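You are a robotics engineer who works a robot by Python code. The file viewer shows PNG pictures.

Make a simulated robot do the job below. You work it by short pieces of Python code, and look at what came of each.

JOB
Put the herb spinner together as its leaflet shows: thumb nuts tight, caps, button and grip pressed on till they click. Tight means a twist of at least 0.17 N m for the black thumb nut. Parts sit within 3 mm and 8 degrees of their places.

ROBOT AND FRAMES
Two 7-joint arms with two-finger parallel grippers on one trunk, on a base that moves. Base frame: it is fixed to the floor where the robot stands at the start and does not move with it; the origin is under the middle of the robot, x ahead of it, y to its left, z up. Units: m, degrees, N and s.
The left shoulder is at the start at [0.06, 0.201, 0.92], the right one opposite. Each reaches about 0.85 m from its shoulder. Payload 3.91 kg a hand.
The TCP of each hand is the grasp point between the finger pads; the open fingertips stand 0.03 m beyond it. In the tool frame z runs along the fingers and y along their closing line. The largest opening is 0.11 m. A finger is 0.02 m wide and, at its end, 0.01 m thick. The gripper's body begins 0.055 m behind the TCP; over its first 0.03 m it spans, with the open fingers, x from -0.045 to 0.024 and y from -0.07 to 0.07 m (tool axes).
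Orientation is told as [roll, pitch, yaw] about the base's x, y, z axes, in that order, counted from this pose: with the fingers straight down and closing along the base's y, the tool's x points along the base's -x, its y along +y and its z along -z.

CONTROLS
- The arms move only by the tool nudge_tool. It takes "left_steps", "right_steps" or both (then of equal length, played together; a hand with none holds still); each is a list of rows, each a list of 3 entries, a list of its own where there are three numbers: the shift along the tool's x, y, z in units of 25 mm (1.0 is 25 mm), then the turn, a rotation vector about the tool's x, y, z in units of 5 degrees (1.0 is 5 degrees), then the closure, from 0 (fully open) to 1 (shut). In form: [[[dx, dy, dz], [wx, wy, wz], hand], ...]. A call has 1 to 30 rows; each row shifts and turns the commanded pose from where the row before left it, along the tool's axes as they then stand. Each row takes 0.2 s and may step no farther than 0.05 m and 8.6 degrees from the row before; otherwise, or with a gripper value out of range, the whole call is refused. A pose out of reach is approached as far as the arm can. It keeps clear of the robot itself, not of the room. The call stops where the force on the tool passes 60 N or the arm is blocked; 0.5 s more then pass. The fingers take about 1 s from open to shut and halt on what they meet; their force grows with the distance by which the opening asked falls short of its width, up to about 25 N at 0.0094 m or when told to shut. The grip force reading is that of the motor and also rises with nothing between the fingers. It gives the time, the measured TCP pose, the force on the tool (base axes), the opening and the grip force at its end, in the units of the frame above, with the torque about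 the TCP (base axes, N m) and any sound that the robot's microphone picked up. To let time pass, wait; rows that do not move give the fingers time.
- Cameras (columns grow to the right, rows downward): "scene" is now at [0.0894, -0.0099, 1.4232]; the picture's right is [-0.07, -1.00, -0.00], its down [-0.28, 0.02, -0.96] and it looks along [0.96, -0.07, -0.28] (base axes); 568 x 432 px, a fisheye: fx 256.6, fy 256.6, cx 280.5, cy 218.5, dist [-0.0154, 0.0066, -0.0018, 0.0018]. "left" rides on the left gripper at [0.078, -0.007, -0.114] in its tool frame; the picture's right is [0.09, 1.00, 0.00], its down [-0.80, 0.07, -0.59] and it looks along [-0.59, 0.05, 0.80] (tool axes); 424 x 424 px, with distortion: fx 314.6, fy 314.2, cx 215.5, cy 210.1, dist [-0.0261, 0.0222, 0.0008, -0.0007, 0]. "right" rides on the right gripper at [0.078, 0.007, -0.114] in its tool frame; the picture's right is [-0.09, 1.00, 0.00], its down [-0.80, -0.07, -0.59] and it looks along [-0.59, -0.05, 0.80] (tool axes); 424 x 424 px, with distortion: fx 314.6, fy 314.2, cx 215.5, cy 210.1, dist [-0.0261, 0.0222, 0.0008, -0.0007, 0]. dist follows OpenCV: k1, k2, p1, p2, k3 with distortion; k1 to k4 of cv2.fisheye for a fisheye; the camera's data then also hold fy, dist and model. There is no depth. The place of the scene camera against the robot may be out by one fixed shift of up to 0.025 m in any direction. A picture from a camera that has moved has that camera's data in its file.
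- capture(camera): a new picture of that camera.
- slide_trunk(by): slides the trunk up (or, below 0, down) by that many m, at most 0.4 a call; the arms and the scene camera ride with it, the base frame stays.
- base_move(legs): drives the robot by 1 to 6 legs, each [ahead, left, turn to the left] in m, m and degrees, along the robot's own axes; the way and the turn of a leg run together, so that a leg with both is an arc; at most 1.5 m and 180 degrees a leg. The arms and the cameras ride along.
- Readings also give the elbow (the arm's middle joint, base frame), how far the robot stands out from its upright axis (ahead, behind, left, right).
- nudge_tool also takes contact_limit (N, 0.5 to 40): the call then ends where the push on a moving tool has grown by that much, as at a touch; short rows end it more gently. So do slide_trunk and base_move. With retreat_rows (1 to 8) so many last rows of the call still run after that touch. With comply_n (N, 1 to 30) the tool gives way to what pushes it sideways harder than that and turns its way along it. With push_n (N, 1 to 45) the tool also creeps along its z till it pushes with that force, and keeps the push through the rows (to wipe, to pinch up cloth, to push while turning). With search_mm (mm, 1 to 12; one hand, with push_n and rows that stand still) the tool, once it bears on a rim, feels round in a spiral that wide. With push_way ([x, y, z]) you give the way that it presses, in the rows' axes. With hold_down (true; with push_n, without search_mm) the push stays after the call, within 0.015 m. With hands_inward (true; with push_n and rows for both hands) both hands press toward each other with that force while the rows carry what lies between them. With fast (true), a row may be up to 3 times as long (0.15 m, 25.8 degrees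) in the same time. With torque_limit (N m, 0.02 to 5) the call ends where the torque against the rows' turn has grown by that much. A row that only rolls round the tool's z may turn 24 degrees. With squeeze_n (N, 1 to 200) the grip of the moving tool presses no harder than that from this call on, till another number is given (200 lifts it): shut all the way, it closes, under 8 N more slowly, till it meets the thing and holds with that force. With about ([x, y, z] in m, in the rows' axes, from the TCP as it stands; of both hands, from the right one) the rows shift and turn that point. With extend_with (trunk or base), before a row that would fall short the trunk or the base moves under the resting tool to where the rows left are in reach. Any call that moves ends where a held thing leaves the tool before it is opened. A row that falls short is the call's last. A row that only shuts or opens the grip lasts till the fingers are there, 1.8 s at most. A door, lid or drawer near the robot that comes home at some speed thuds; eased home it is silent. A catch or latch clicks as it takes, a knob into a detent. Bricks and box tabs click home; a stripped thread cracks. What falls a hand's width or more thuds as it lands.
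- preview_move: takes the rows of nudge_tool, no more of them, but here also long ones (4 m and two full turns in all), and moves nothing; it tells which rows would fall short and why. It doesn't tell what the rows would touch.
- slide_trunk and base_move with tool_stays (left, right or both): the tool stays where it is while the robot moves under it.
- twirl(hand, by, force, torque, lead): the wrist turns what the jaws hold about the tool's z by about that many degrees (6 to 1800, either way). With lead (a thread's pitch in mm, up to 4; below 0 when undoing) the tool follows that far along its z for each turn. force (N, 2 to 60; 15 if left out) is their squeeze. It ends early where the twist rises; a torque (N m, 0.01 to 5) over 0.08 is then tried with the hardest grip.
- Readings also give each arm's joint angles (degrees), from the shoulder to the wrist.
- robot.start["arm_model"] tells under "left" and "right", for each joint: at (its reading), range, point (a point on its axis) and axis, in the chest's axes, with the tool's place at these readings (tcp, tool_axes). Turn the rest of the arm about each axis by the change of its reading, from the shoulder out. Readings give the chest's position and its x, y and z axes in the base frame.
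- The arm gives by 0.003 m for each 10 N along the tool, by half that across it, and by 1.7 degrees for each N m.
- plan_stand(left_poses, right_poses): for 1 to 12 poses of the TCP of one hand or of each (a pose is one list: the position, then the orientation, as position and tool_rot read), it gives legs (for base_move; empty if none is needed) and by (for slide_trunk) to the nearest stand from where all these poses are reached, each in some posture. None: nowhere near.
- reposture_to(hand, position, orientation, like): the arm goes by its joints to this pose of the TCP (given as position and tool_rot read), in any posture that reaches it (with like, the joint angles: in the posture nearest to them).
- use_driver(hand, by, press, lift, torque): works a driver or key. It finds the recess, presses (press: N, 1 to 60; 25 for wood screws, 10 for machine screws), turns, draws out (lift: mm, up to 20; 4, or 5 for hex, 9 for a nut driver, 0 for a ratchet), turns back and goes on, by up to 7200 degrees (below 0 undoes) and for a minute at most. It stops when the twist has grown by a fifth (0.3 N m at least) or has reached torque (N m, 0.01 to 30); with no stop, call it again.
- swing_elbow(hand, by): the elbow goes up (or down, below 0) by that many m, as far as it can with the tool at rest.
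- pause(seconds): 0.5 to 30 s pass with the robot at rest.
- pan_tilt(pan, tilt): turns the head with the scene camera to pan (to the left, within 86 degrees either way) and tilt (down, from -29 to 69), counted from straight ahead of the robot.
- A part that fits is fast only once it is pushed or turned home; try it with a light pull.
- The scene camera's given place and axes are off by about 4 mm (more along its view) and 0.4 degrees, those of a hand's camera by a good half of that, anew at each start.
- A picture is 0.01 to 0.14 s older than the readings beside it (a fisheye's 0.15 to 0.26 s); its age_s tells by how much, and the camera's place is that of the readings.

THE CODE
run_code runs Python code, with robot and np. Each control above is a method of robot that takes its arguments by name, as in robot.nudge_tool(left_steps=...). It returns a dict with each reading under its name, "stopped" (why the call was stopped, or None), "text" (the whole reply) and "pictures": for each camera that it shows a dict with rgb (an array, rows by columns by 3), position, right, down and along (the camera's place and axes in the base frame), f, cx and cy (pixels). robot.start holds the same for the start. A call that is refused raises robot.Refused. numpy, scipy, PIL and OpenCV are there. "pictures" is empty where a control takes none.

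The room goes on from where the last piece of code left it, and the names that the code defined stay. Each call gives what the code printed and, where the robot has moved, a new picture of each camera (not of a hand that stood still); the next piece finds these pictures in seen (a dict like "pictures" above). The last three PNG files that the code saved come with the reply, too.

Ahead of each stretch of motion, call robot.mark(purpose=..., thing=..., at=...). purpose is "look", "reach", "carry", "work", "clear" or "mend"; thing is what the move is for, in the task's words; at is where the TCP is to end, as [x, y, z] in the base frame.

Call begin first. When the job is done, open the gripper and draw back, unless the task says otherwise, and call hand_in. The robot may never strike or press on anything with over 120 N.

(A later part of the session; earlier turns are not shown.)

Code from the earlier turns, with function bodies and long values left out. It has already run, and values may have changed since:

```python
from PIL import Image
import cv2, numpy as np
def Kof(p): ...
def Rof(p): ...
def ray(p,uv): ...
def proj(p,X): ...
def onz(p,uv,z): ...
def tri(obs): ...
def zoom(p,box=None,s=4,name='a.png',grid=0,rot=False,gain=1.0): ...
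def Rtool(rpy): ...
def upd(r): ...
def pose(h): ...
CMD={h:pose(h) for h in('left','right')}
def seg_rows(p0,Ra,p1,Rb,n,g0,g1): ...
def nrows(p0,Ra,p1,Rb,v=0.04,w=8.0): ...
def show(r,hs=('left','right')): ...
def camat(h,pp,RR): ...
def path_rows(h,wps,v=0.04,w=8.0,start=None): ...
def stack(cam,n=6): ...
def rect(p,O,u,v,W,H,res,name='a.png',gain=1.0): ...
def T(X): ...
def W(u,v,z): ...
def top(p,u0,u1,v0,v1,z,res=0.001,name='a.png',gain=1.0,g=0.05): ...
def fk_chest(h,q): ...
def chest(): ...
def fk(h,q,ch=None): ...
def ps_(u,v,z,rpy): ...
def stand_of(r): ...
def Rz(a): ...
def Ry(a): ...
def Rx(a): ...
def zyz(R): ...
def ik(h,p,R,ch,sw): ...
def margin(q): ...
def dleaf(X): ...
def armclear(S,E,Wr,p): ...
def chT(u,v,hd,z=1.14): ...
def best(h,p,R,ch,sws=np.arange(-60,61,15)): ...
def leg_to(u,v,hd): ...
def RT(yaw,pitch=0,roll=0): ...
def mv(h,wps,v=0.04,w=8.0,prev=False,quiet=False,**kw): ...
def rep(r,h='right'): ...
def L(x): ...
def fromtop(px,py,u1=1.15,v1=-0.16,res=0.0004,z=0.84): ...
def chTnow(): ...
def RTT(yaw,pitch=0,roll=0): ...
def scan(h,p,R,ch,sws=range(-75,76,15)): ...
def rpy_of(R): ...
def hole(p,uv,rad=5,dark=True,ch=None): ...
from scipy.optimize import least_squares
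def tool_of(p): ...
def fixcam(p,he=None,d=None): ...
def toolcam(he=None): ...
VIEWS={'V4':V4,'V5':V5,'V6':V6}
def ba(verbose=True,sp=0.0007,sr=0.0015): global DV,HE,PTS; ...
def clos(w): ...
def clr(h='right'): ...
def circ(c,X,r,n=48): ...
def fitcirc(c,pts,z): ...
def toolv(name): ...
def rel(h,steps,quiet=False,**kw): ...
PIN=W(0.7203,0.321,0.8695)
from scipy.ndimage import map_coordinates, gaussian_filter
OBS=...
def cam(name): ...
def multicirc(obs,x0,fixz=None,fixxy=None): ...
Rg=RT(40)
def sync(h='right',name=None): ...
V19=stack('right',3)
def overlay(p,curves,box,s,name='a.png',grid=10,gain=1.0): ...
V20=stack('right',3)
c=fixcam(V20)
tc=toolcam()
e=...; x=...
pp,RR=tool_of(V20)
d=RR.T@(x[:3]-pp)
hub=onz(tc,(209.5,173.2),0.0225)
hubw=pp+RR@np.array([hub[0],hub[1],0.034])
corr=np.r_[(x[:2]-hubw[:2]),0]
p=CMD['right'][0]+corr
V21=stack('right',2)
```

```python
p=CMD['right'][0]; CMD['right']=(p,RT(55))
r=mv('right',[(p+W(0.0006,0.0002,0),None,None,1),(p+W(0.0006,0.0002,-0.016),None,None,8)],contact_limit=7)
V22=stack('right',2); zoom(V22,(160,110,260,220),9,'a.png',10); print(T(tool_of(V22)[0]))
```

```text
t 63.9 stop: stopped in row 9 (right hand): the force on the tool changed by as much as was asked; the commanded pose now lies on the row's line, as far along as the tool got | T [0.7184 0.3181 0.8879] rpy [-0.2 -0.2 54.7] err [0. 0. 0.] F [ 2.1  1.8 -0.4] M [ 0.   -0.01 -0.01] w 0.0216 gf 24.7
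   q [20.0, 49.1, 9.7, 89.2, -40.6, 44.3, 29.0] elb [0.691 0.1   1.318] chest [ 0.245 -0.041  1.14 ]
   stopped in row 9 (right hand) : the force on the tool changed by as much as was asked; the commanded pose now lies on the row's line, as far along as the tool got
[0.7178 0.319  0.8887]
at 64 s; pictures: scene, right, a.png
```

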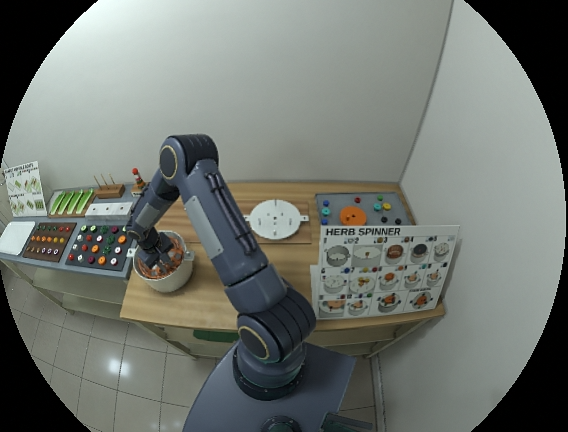

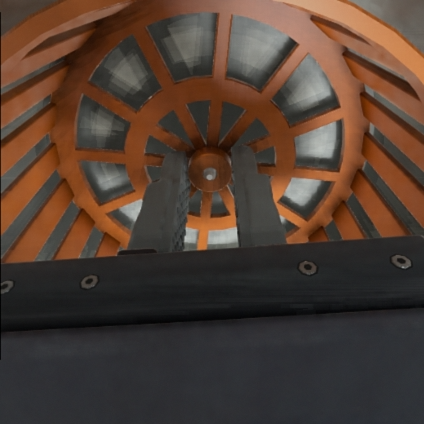

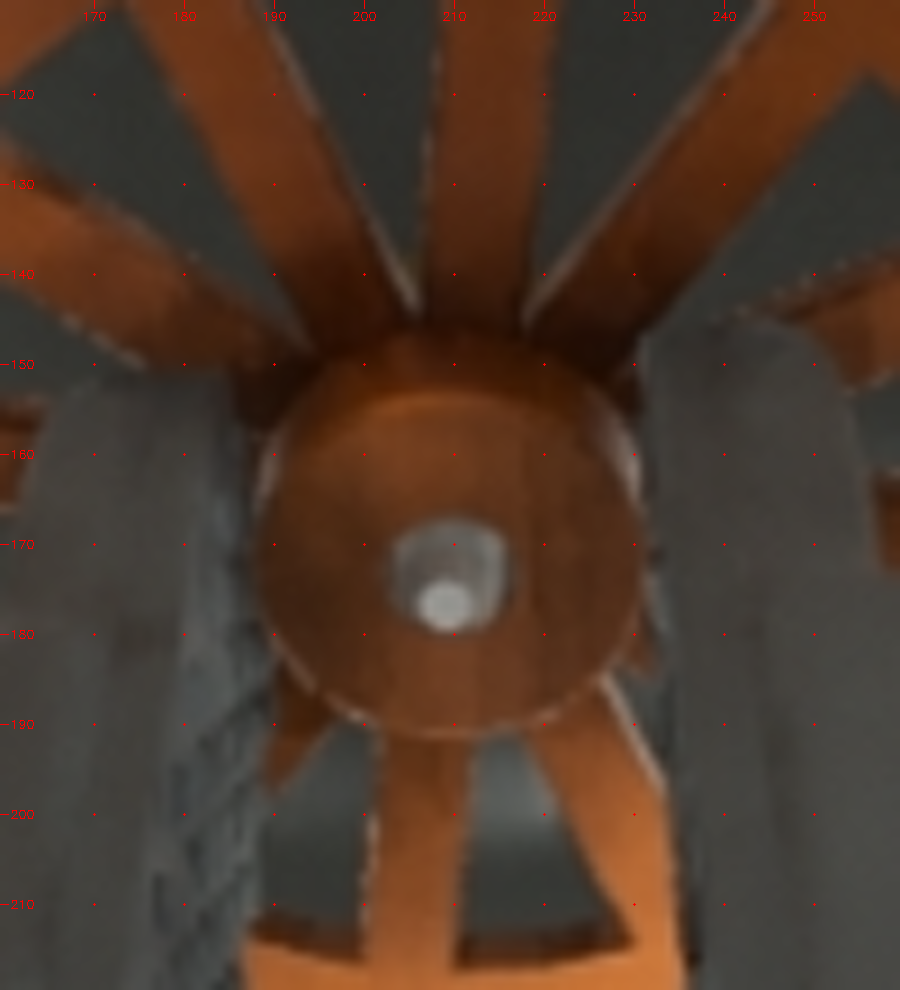

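```python
robot.mark(purpose='clear',thing='basket',at=L([PIN[0],PIN[1],1.0]))
CMD['right']=(0.5*(CMD['right'][0]+tool_of(V22)[0]),RT(54.8))
r=rel('right',[((0,0,0),1,clos(0.034))],quiet=True); p=CMD['right'][0].copy()
r=mv('right',[(p+[0,0,0.02],None,None,1),(p+[0,0,0.115],None)],quiet=True)
V23=stack('right',3); VIEWS['V23']=V23
X=PTS['dtop']; Rg=RT(25)
robot.mark(purpose='reach',thing='dark disc',at=L([X[0],X[1],0.893]))
r=mv('right',[(W(0.80,0.26,1.01),RT(45)),(W(0.91,0.18,0.99),RT(30)),((X[0],X[1],0.955),Rg,None,2),((X[0],X[1],0.948),Rg,None,1)],prev=True); clr()
V24=stack('right',3); VIEWS['V24']=V24; zoom(V23,(0,0,424,260),3.5,'b.png',20); zoom(V24,(160,80,260,190),9,'a.png',10,gain=2.0)
```

```text
t 69.1 stop: None | T [0.9412 0.1613 0.9486] rpy [-0.1  0.1 25.5] err [1.1 0.8 0.6] F [-0.7 -0.3 -0.2] M [0.02 0.05 0.  ] w 0.0347 gf 0.1
   q [44.7, 42.1, 6.7, 69.2, -23.6, 57.7, 12.8] elb [ 0.735 -0.005  1.32 ] chest [ 0.246 -0.041  1.14 ]
   leaflet clearance 0.224 swivel 20 reach 0.535
at 69 s; pictures: scene, right, b.png, a.png
```

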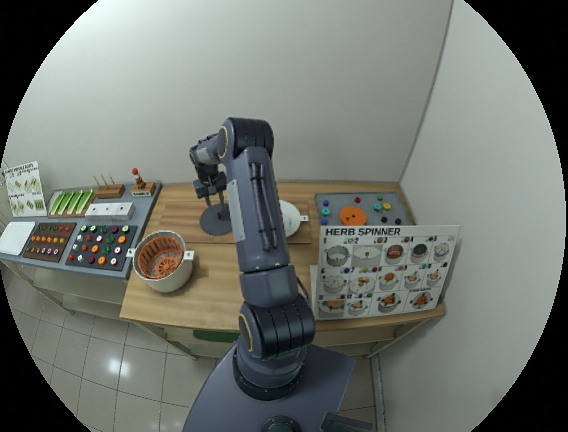

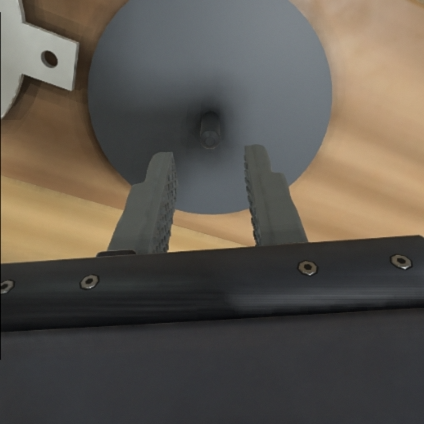

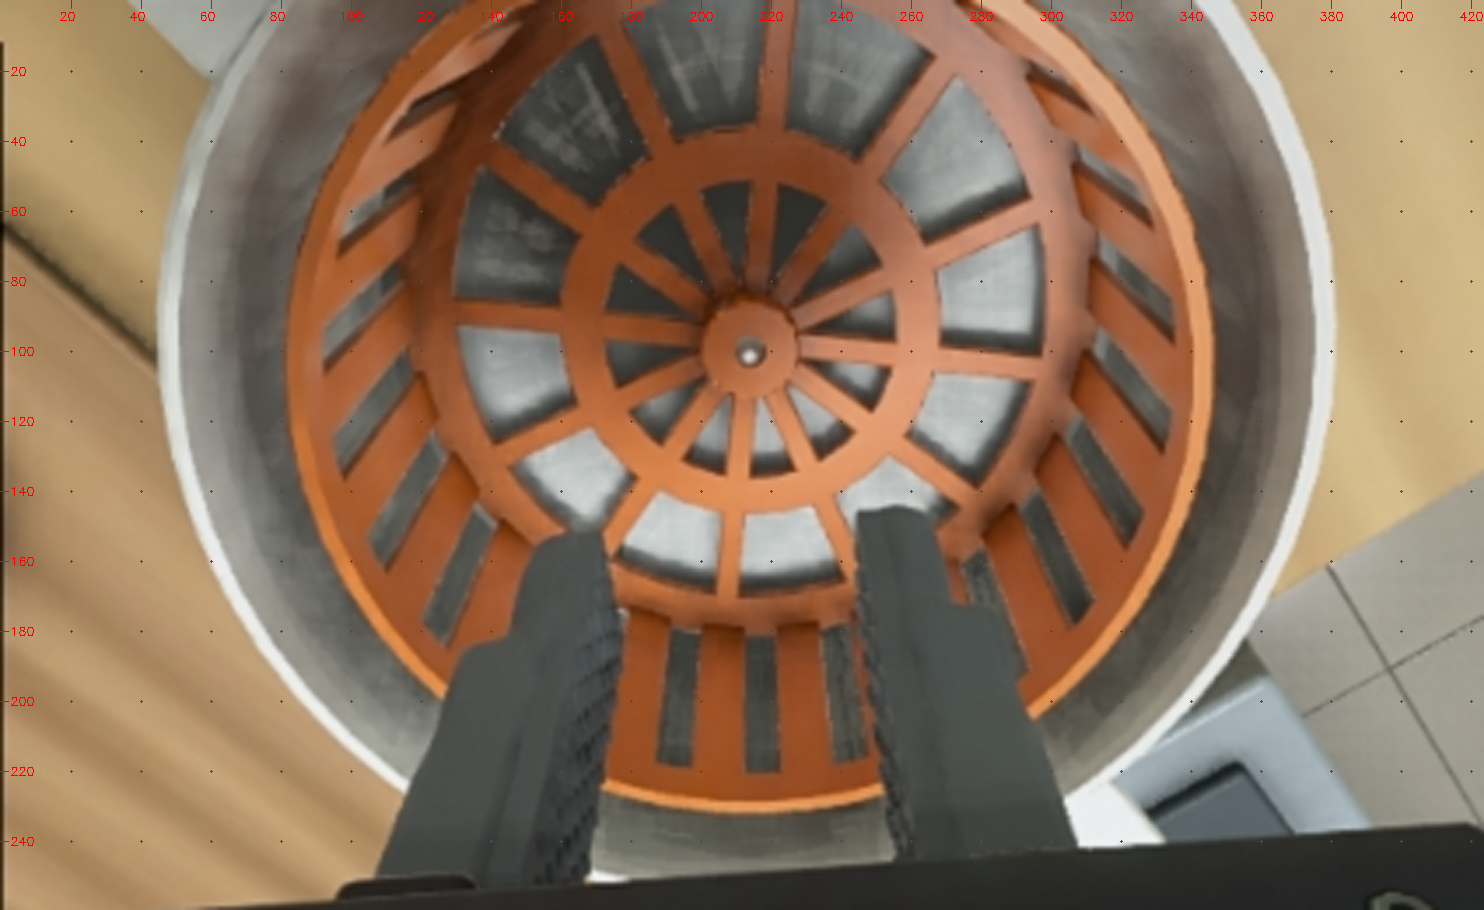

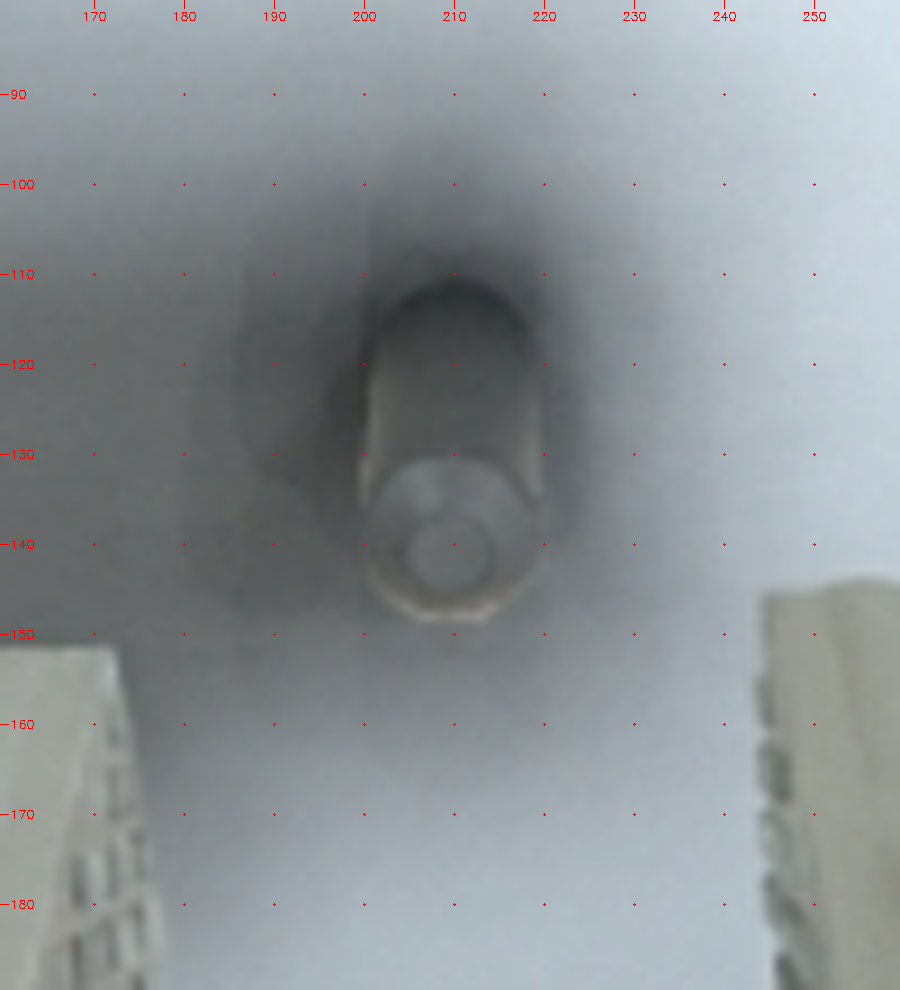

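```python
OBS+=[('V24','dtop',np.array([209.3,141.0])),('V24','dbase',np.array([210.0,119.3])),('V23','pint',np.array([213.6,101.3]))]
ba(False)
for n in('dtop','dbase','pint'): print(n,T(PTS[n]))
c=fixcam(V23); print('pin from V23',T(onz(c,(213.6,101.3),0.8695)))
x,e=multicirc([(c,[(81.5,90),(88,52),(105,24),(88,140),(105,176),(125,198),(215,232),(300,200),(330,163),(346.5,105),(338,55),(318,22)])],np.r_[PIN[:2],0.93,0.08],fixxy=onz(c,(213.6,101.3),0.8695)[:2]); print('basket rim',T(x[:3]),x[3],e)
x,e=multicirc([(c,[(44.5,90),(50,48),(55,148),(80,192),(112,223),(381,90),(374,48),(355,10),(372,150),(350,192),(322,220)])],np.r_[PIN[:2],0.95,0.095],fixxy=onz(c,(213.6,101.3),0.8695)[:2]); print('bowl rim',T(x[:3]),x[3],e)
c=fixcam(V24); X=onz(c,(209.3,141.0),PTS['dtop'][2]); print(T(X))
robot.mark(purpose='reach',thing='dark disc',at=L([X[0],X[1],0.895]))
r=mv('right',[((X[0],X[1],0.905),Rg,None,2),((X[0],X[1],0.895),Rg,None,2),((X[0],X[1],0.895),Rg,1.0,1)])
V25=stack('right',2); VIEWS['V25']=V25; print(T(tool_of(V25)[0])); zoom(V25,(0,0,424,260),3.5,'a.png',20,gain=1.5)
```

```text
dtop [0.9401 0.1604 0.8907]
dbase [0.9394 0.1601 0.8598]
pint [0.7194 0.3197 0.8691]
pin from V23 [0.7197 0.3197 0.8695]
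basket rim [0.7197 0.3197 0.9306] 0.08115216104644768 0.5694336072767061
bowl rim [0.7197 0.3197 0.9469] 0.09408279158616753 0.7179535239666694
[0.94   0.1604 0.8907]
t 71.5 stop: None | T [0.9413 0.1599 0.8955] rpy [ 0.   0.2 25.2] err [ 1.3 -0.5  0.5] F [ 0.6 -0.5 -0.3] M [-0.    0.01  0.01] w 0.0112 gf 25.3
   q [46.6, 47.6, 7.4, 69.3, -25.7, 52.2, 14.2] elb [0.75  0.005 1.295] chest [ 0.245 -0.04   1.14 ]
[0.9405 0.1606 0.8959]
at 72 s; pictures: scene, right, a.png
```

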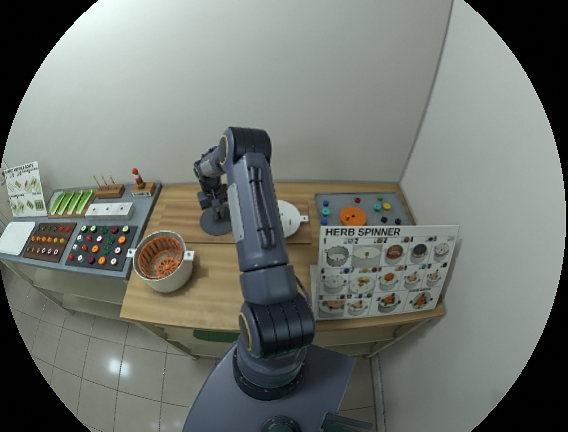

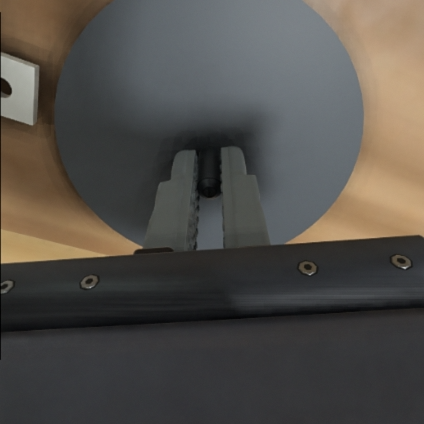

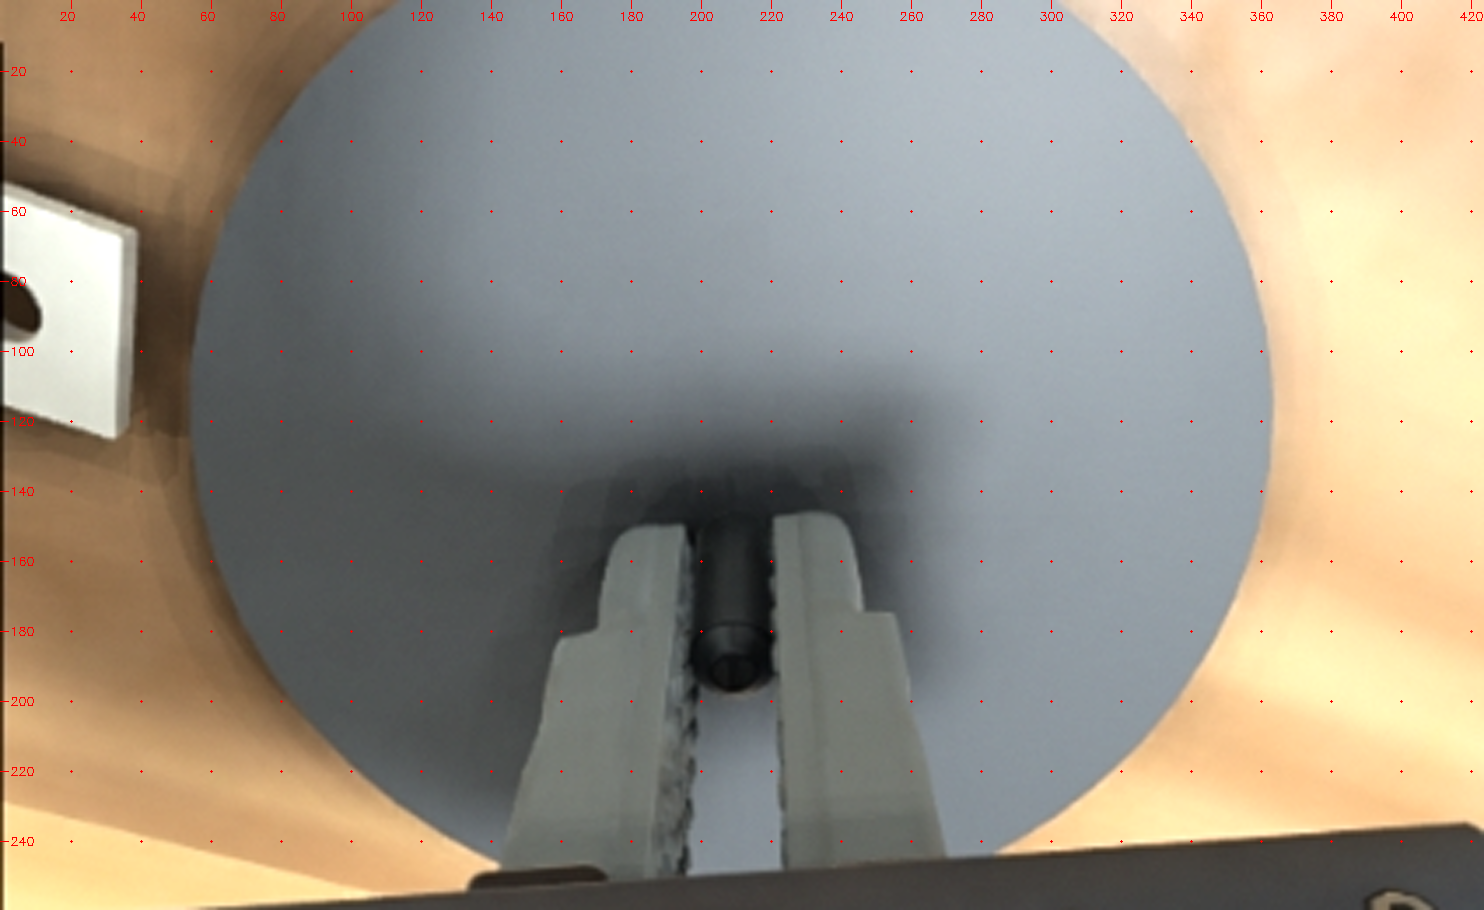

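```python
PIN=W(0.7192,0.3195,0.8695)
robot.mark(purpose='carry',thing='dark disc',at=L([PIN[0],PIN[1],0.971]))
p=CMD['right'][0].copy()
r=mv('right',[(p+[0,0,0.03],None,None,2),(W(0.92,0.175,1.0),RT(28)),(W(0.87,0.21,1.04),RT(35)),(W(0.74,0.305,1.04),RT(53)),((PIN[0],PIN[1],1.01),RT(55),None,2),((PIN[0],PIN[1],0.995),RT(55),None,2)],prev=True); clr()
V26=stack('right',3); VIEWS['V26']=V26; c=fixcam(V26); print(T(tool_of(V26)[0]))
overlay(V26,[circ(c,np.r_[PIN[:2],0.9469],0.0941,90),circ(c,np.r_[PIN[:2],0.9306],0.0811,90)],(0,0,424,260),3.5,'a.png',20)
```

```text
t 75.7 stop: None | T [0.7196 0.3188 0.9949] rpy [ 0.  -0.2 55.3] err [ 0.4 -0.7 -0.1] F [ 0.4 -0.5 -0.9] M [ 0.01  0.03 -0.04] w 0.0112 gf 25.3
   q [18.7, 37.4, 13.9, 88.4, -34.4, 57.0, 24.1] elb [0.668 0.059 1.37 ] chest [ 0.245 -0.041  1.141]
   leaflet clearance 0.267 swivel 28 reach 0.466
[0.7201 0.3179 0.996 ]
at 76 s; pictures: scene, right, a.png
```

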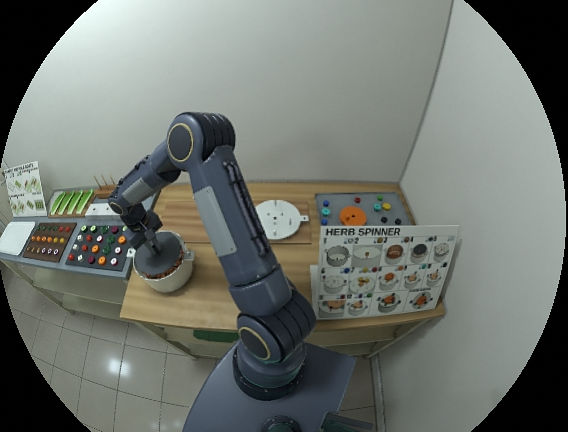

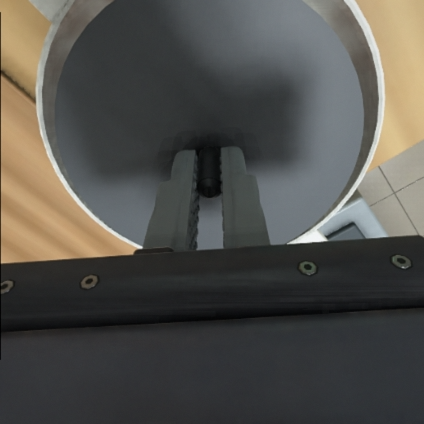

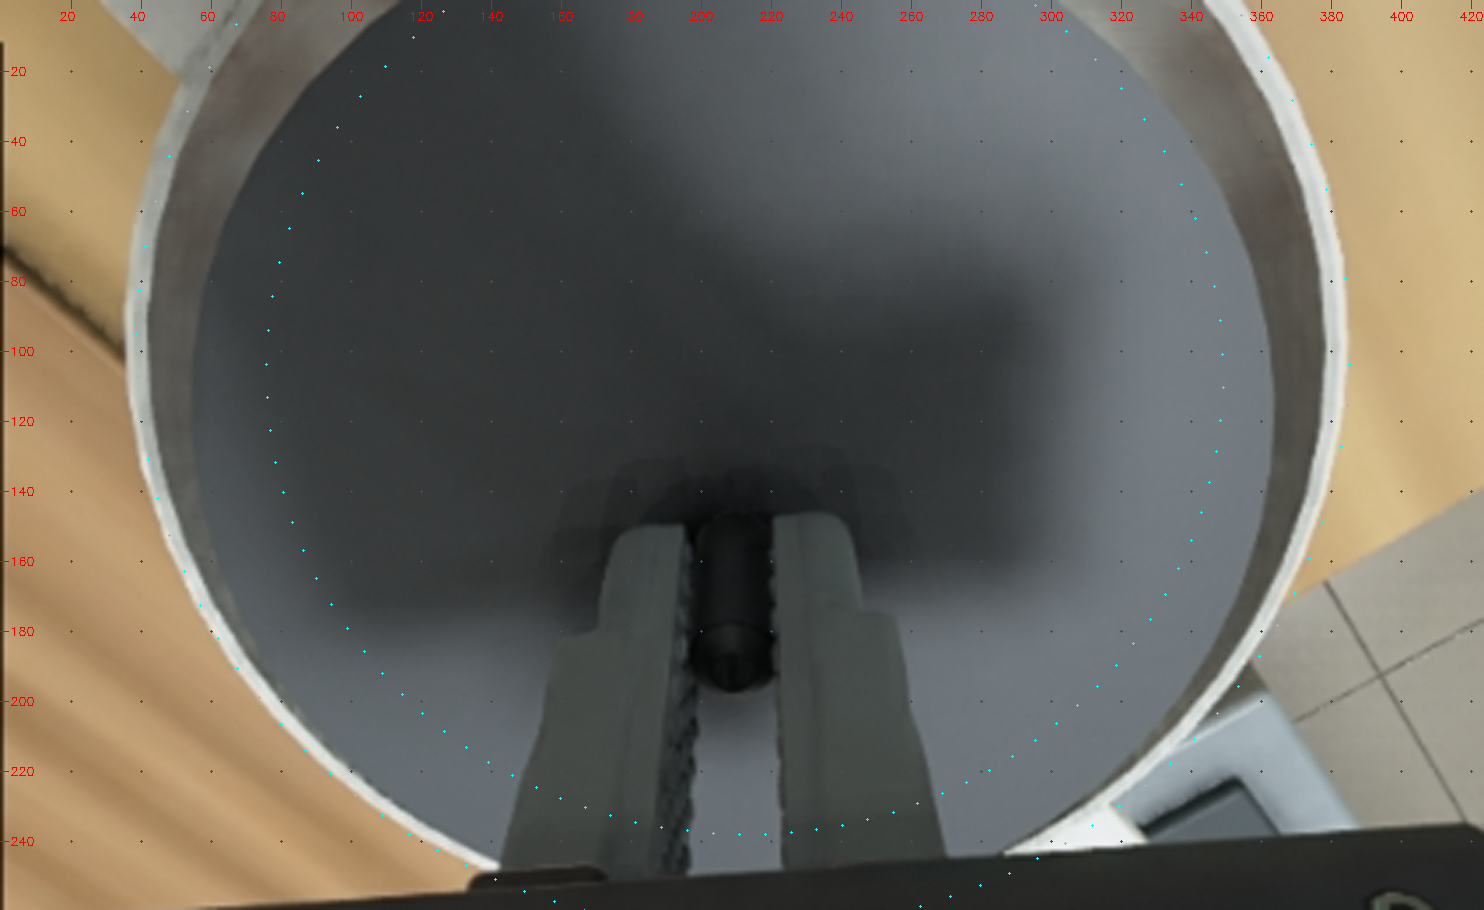

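```python
def fingermask(w):
    """pixels hidden by the gripper, for opening w"""
    tc=toolcam(); m=np.zeros((424,424),np.uint8)
    cv2.fillPoly(m,[np.array([[0,258],[424,231],[424,424],[0,424]],np.int32)],1)
    for s in(-1,1):
        for z0,z1,t in((0.031,0.005,0.0135),(0.008,-0.05,0.021)):
            P=[(x,s*(w/2+y),z) for x in(-0.011,0.011) for y in(0.0,t) for z in(z0,z1)]
            cv2.fillConvexPoly(m,cv2.convexHull(proj(tc,P).round().astype(np.int32)),1)
    return cv2.dilate(m,np.ones((3,3),np.uint8))>0
def edgefit(c,C,r,w=None,search=4,wt=(1,1,1),sign=0,free='xy',n=120,arc=None,iters=3,axes=None,it=None,minc=6):
    """fit a circle (in the plane of axes, default level) to picture edges; sign +1: brighter outward"""
    img=gaussian_filter(c['rgb'].astype(float)@np.array(wt,float)/np.abs(wt).sum(),0.6)
    mask=fingermask(w) if w is not None else np.zeros(img.shape,bool)
    A=np.eye(3) if axes is None else axes; C=np.array(C,float); t=np.linspace(0,2*np.pi,n,endpoint=False)
    D=np.cos(t)[:,None]*A[:,0]+np.sin(t)[:,None]*A[:,1]
    for k in range(iters):
        uv=proj(c,C+r*D); tg=np.roll(uv,-1,0)-np.roll(uv,1,0); nr=np.c_[tg[:,1],-tg[:,0]]; nr/=np.linalg.norm(nr,axis=1,keepdims=True)
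        nr*=np.sign(((uv-proj(c,C))*nr).sum(1))[:,None]
        s=np.arange(-search,search+.01,0.2) if k==0 else np.arange(-min(search,2),min(search,2)+.01,0.1)
        pts=uv[:,None]+s[None,:,None]*nr[:,None]
        f=lambda P: map_coordinates(img,[P[...,1],P[...,0]],order=3,mode='nearest')
        g=f(pts+0.5*nr[:,None])-f(pts-0.5*nr[:,None]); g=np.abs(g) if sign==0 else g*sign
        j=g.argmax(1); E=pts[np.arange(n),j]; ok=(j>0)&(j<len(s)-1)&(g.max(1)>minc/3)&(E[:,0]>2)&(E[:,0]<421)&(E[:,1]>2)&(E[:,1]<421)
        Ei=np.clip(E.round().astype(int),0,423); ok&=~mask[Ei[:,1],Ei[:,0]]
        if arc is not None: ok&=arc(E)
        def unpack(x):
            CC=C+x[0]*A[:,0]+x[1]*A[:,1]; rr=r; i=2
            if 'r' in free: rr=r+x[i]; i+=1
            if 'z' in free: CC=CC+x[i]*A[:,2]
            return CC,rr
        def res(x):
            CC,rr=unpack(x); return ((proj(c,CC+rr*D[ok])-E[ok])*nr[ok]).sum(1)
        sol=least_squares(res,np.zeros(2+('r' in free)+('z' in free)),x_scale=0.001,loss='cauchy',f_scale=0.5); C,r=unpack(sol.x)
    return C,r,int(ok.sum()),round(float(np.median(np.abs(sol.fun))),2),E[ok]
def tcam(V): c=toolcam(); c['rgb']=V['rgb']; return c
C,r_,n_,e_,E1=edgefit(tcam(V26),(0,0,0.036),0.081,0.011,free='xyr',sign=1); print('disc in tool',C,r_,n_,e_)
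C2,r2,n_,e_,E2=edgefit(c,np.r_[PIN[:2],0.9469],0.0941,0.011,free='xyz',wt=(0,0,1),sign=-1); print('bowl',T(C2),r2,n_,e_)
C3,r3,n_,e_,E3=edgefit(fixcam(V23),np.r_[PIN[:2],0.9469],0.0941,0.034,free='xyr',wt=(0,0,1),sign=-1); print('bowl V23',T(C3),r3,n_,e_)
pp,RR=tool_of(V26); print('bowl in tool',RR.T@(C2-pp))
overlay(V26,[E1,E2],(0,0,424,260),3.5,'a.png',20)
```

```text
disc in tool [0.0019 0.0012 0.036 ] 0.08005239240649015 43 0.26
bowl [0.7187 0.3174 0.9469] 0.0941 59 0.1
bowl V23 [0.7193 0.3192 0.9469] 0.09396722428253387 52 0.1
bowl in tool [0.0014 0.0009 0.0491]
at 76 s; pictures: a.png
```

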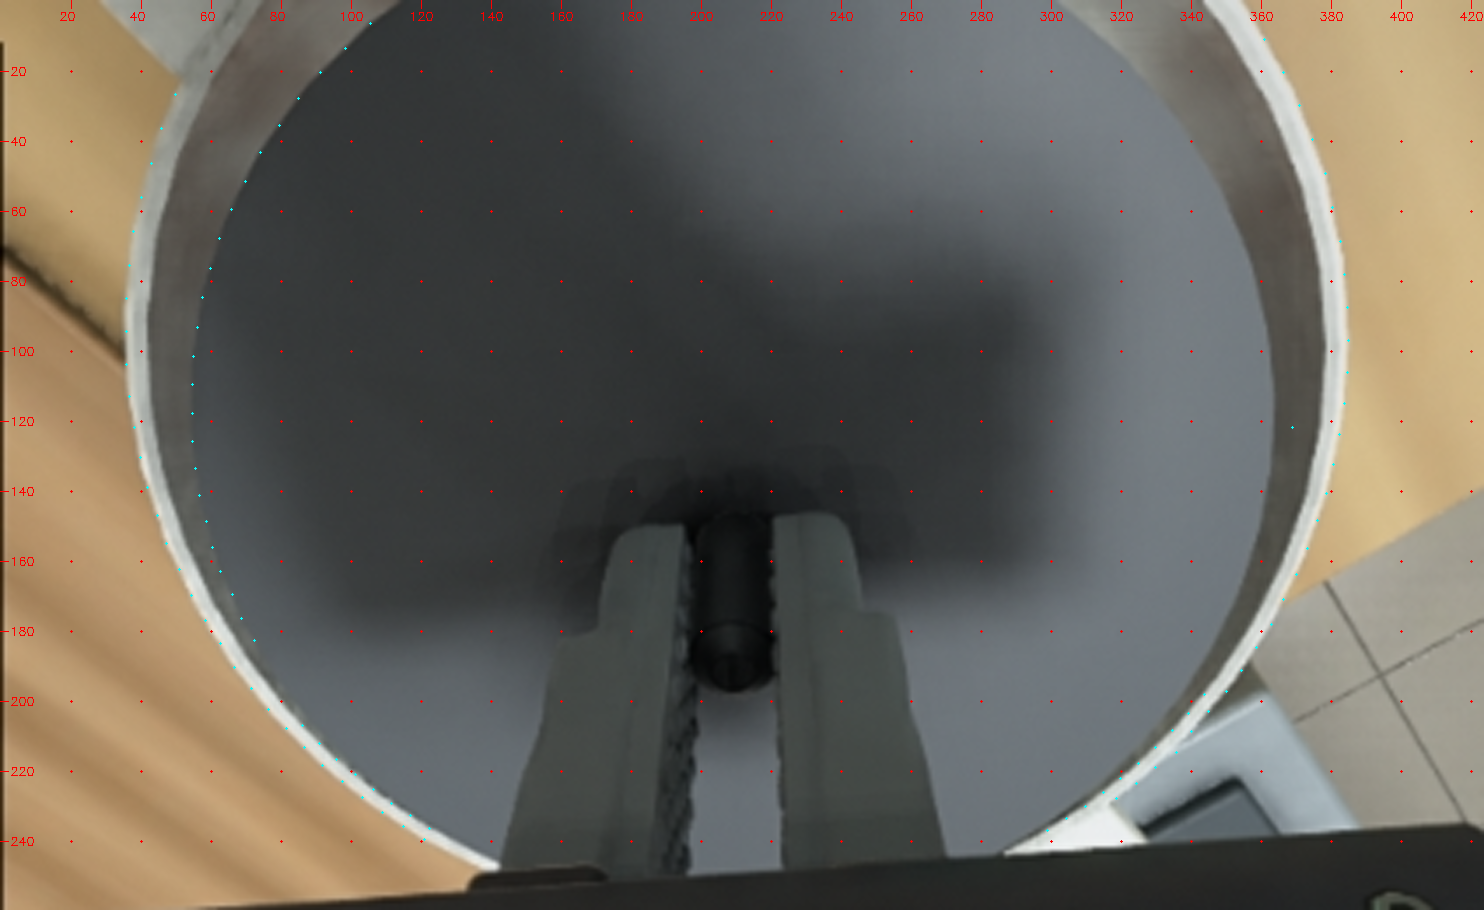

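```python
C,r_,n_,e_,E1=edgefit(tcam(V25),(0,0,0.036),0.081,0.011,free='xyr',wt=(1,0,-1),sign=1); print('disc in tool',C,r_,n_,e_)
d=RR.T@(C2-pp)-C; print(d)
r=rel('right',[((d[0],d[1],0.008),2),((0,0,0.022),10)],contact_limit=5)
V27=stack('right',2); VIEWS['V27']=V27; c=fixcam(V27); pp,RR=tool_of(V27); print(T(pp))
C2,r2,n_,e_,E2=edgefit(c,np.r_[PIN[:2],0.9469],0.094,0.011,free='xyz',wt=(0,0,1),sign=-1); print('bowl',T(C2),RR.T@(C2-pp),n_,e_)
zoom(V27,(0,0,424,260),3.5,'a.png',20);
```

```text
disc in tool [0.0026 0.0002 0.036 ] 0.07894499027707677 71 0.1
[-0.0012  0.0007  0.0131]
t 78.3 stop: stopped in row 11 (right hand): the force on the tool changed by as much as was asked; the commanded pose now lies on the row's line, as far along as the tool got | T [0.7199 0.3208 0.9753] rpy [ 0.  -0.2 55.3] err [0. 0. 0.] F [-0.4 -0.1 -0.1] M [0.   0.03 0.  ] w 0.0112 gf 25.4
   q [18.8, 39.6, 12.8, 88.7, -35.2, 54.4, 24.7] elb [0.677 0.067 1.36 ] chest [ 0.245 -0.041  1.141]
   stopped in row 11 (right hand) : the force on the tool changed by as much as was asked; the commanded pose now lies on the row's line, as far along as the tool got
[0.7202 0.3199 0.9758]
bowl [0.7184 0.3179 0.9474] [0.0028 0.0004 0.0284] 53 0.11
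at 78 s; pictures: scene, right, a.png
```

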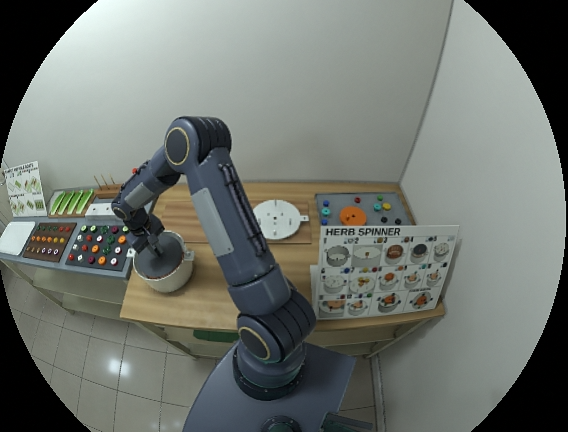

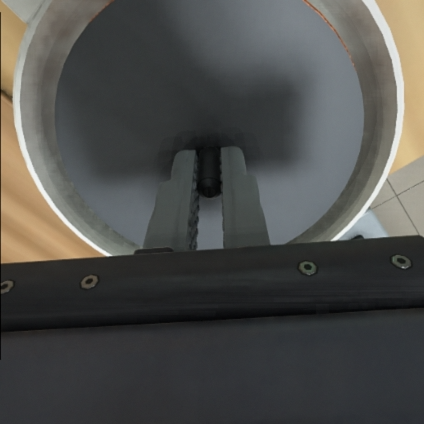

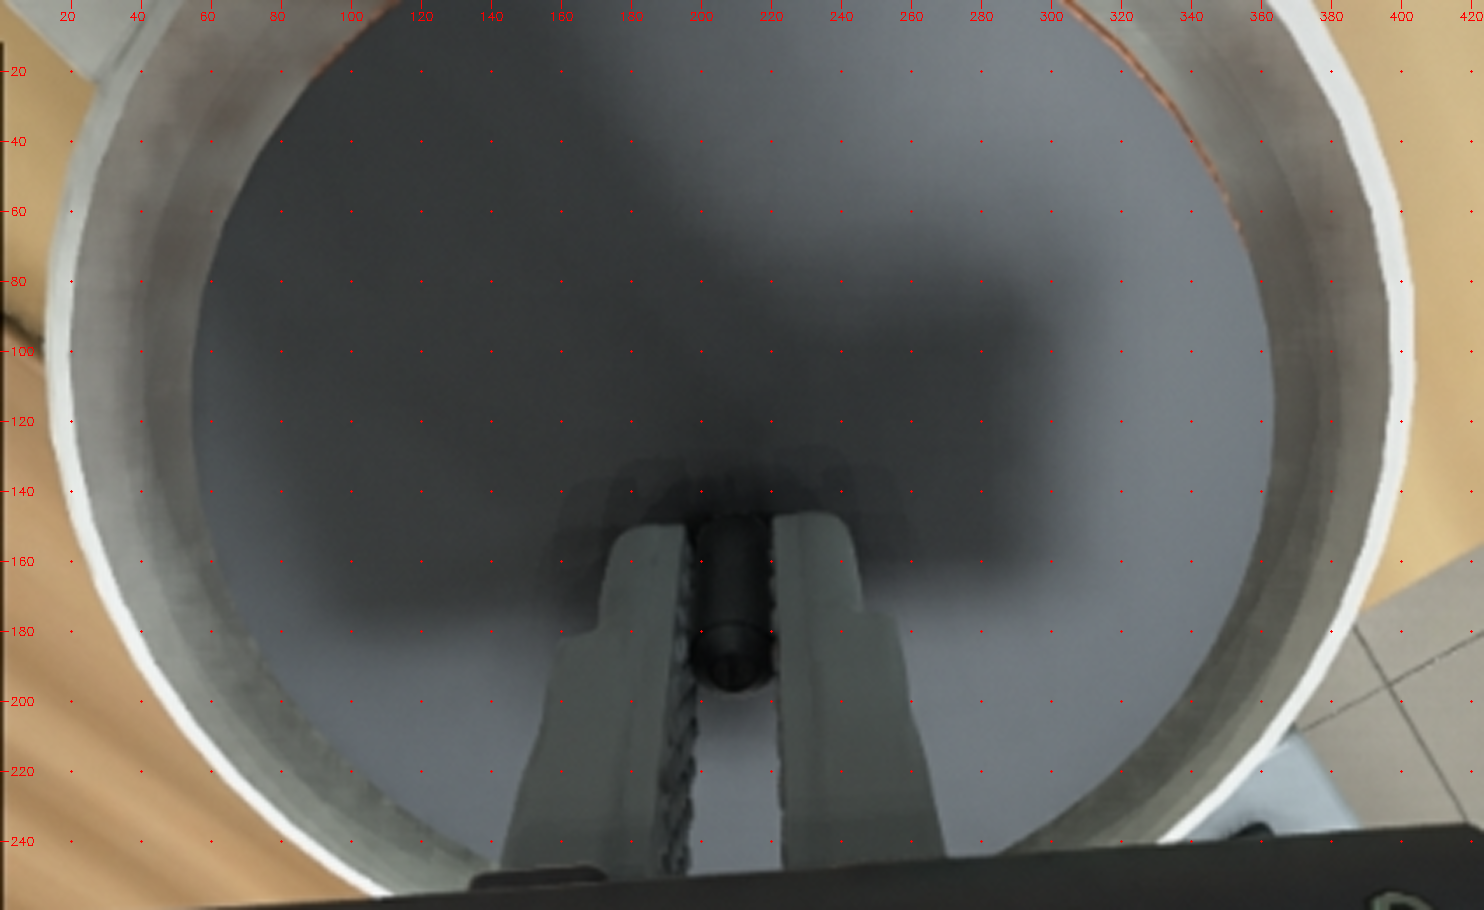

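```python
robot.mark(purpose='work',thing='dark disc',at=L([PIN[0],PIN[1],0.975]))
r=rel('right',[((0.0005,0,0),2),((0,0,0),4)],push_n=8); print(r['text'][-400:])
V28=stack('right',2); c=fixcam(V28); pp,RR=tool_of(V28); print(T(pp))
C2,r2,n_,e_,E2=edgefit(c,np.r_[PIN[:2],0.9469],0.094,0.011,free='xyz',wt=(0,0,1),sign=-1); print('bowl',T(C2),RR.T@(C2-pp),n_,e_)
```

```text
t 79.7 stop: None | T [0.7197 0.3209 0.9752] rpy [-0.1 -0.2 55.3] err [0. 0. 0.] F [ 0.7 -1.4  6.1] M [-0.09 -0.02  0.01] w 0.0112 gf 24.9
   q [18.6, 39.7, 12.7, 88.6, -35.3, 54.4, 24.8] elb [0.674 0.07  1.361] chest [ 0.245 -0.041  1.141]
   left_mean force : [-0.14, -0.05, 0.14]
   right_mean force : [0.38, -0.49, 6.81]
.8]
right_elbow: [0.6655, -0.1279, 1.3609]
right joints allow a turn about the tool's z of: [210.0, -210.0]
trunk travel left (down, up): [-0.585, 0.005]
robot x, y, heading: [0.2265, -0.109, 50.7]
stands out: [0.564, 0.287, 0.369, 0.426]
chest position: [0.2224, -0.1099, 1.1411]
chest axes: [[0.6314, 0.7755, -0.0011], [-0.7755, 0.6314, 0.0001], [0.0008, 0.0008, 1.0]]
head pan, tilt: [-68.0, 49.9]
[0.72   0.3201 0.9758]
bowl [0.7184 0.318  0.9474] [0.0027 0.0001 0.0284] 53 0.1
at 80 s; pictures: scene
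```

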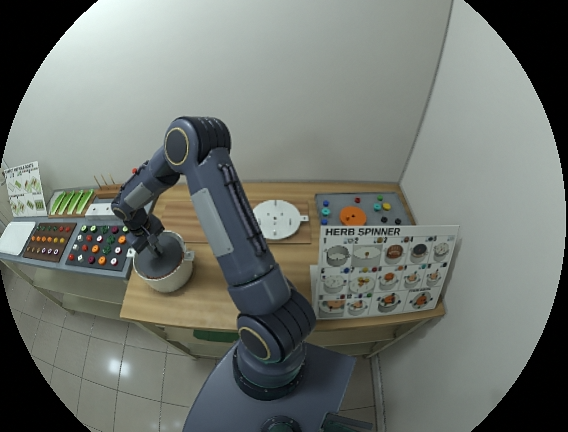

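```python
robot.mark(purpose='clear',thing='dark disc',at=L([PIN[0],PIN[1],1.03]))
CMD['right']=(CMD['right'][0],RT(55.2))
r=rel('right',[((0,0,0),1,clos(0.03))],quiet=True); p=CMD['right'][0].copy()
r=mv('right',[(p+[0,0,0.045],None,None,2),(W(0.735,0.285,1.075),RT(40),0.0,3)])
V29=stack('right',3); VIEWS['V29']=V29; print(T(tool_of(V29)[0]))
robot.mark(purpose='reach',thing='lid',at=L(W(0.937,-0.035,0.885)))
r=mv('right',[(W(0.85,0.1,1.06),RT(34)),(W(0.925,-0.045,1.0),RT(30)),(W(0.93,-0.045,0.985),RT(30),None,2)],prev=True); clr()
V30=stack('right',3); VIEWS['V30']=V30; print(T(tool_of(V30)[0]))
zoom(V29,(0,0,424,260),3.5,'a.png',20); zoom(V30,(0,0,424,260),3.5,'b.png',20);
```

```text
t 82.4 stop: None | T [0.7332 0.2831 1.0713] rpy [ 0.2 -0.3 39.8] err [-1.8 -1.9 -3.7] F [ 0.3 -0.6 -0.1] M [-0.02  0.   -0.01] w 0.11 gf 0.0
   q [18.1, 26.2, 11.7, 89.5, -27.9, 64.4, 32.3] elb [0.645 0.013 1.41 ] chest [ 0.245 -0.041  1.141]
[0.732  0.2838 1.0713]
t 86.0 stop: None | T [ 0.9288 -0.0446  0.9804] rpy [ 0.2  0.  29.9] err [-1.2  0.4 -4.6] F [-0.1 -0.4 -0.1] M [-0.01 -0.04 -0.02] w 0.11 gf 0.0
   q [64.2, 25.7, 1.3, 85.5, -11.8, 51.4, -19.5] elb [ 0.687 -0.091  1.384] chest [ 0.245 -0.041  1.141]
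   leaflet clearance 0.229 swivel 10 reach 0.478
[ 0.9309 -0.0437  0.9806]
at 86 s; pictures: scene, right, a.png, b.png
```

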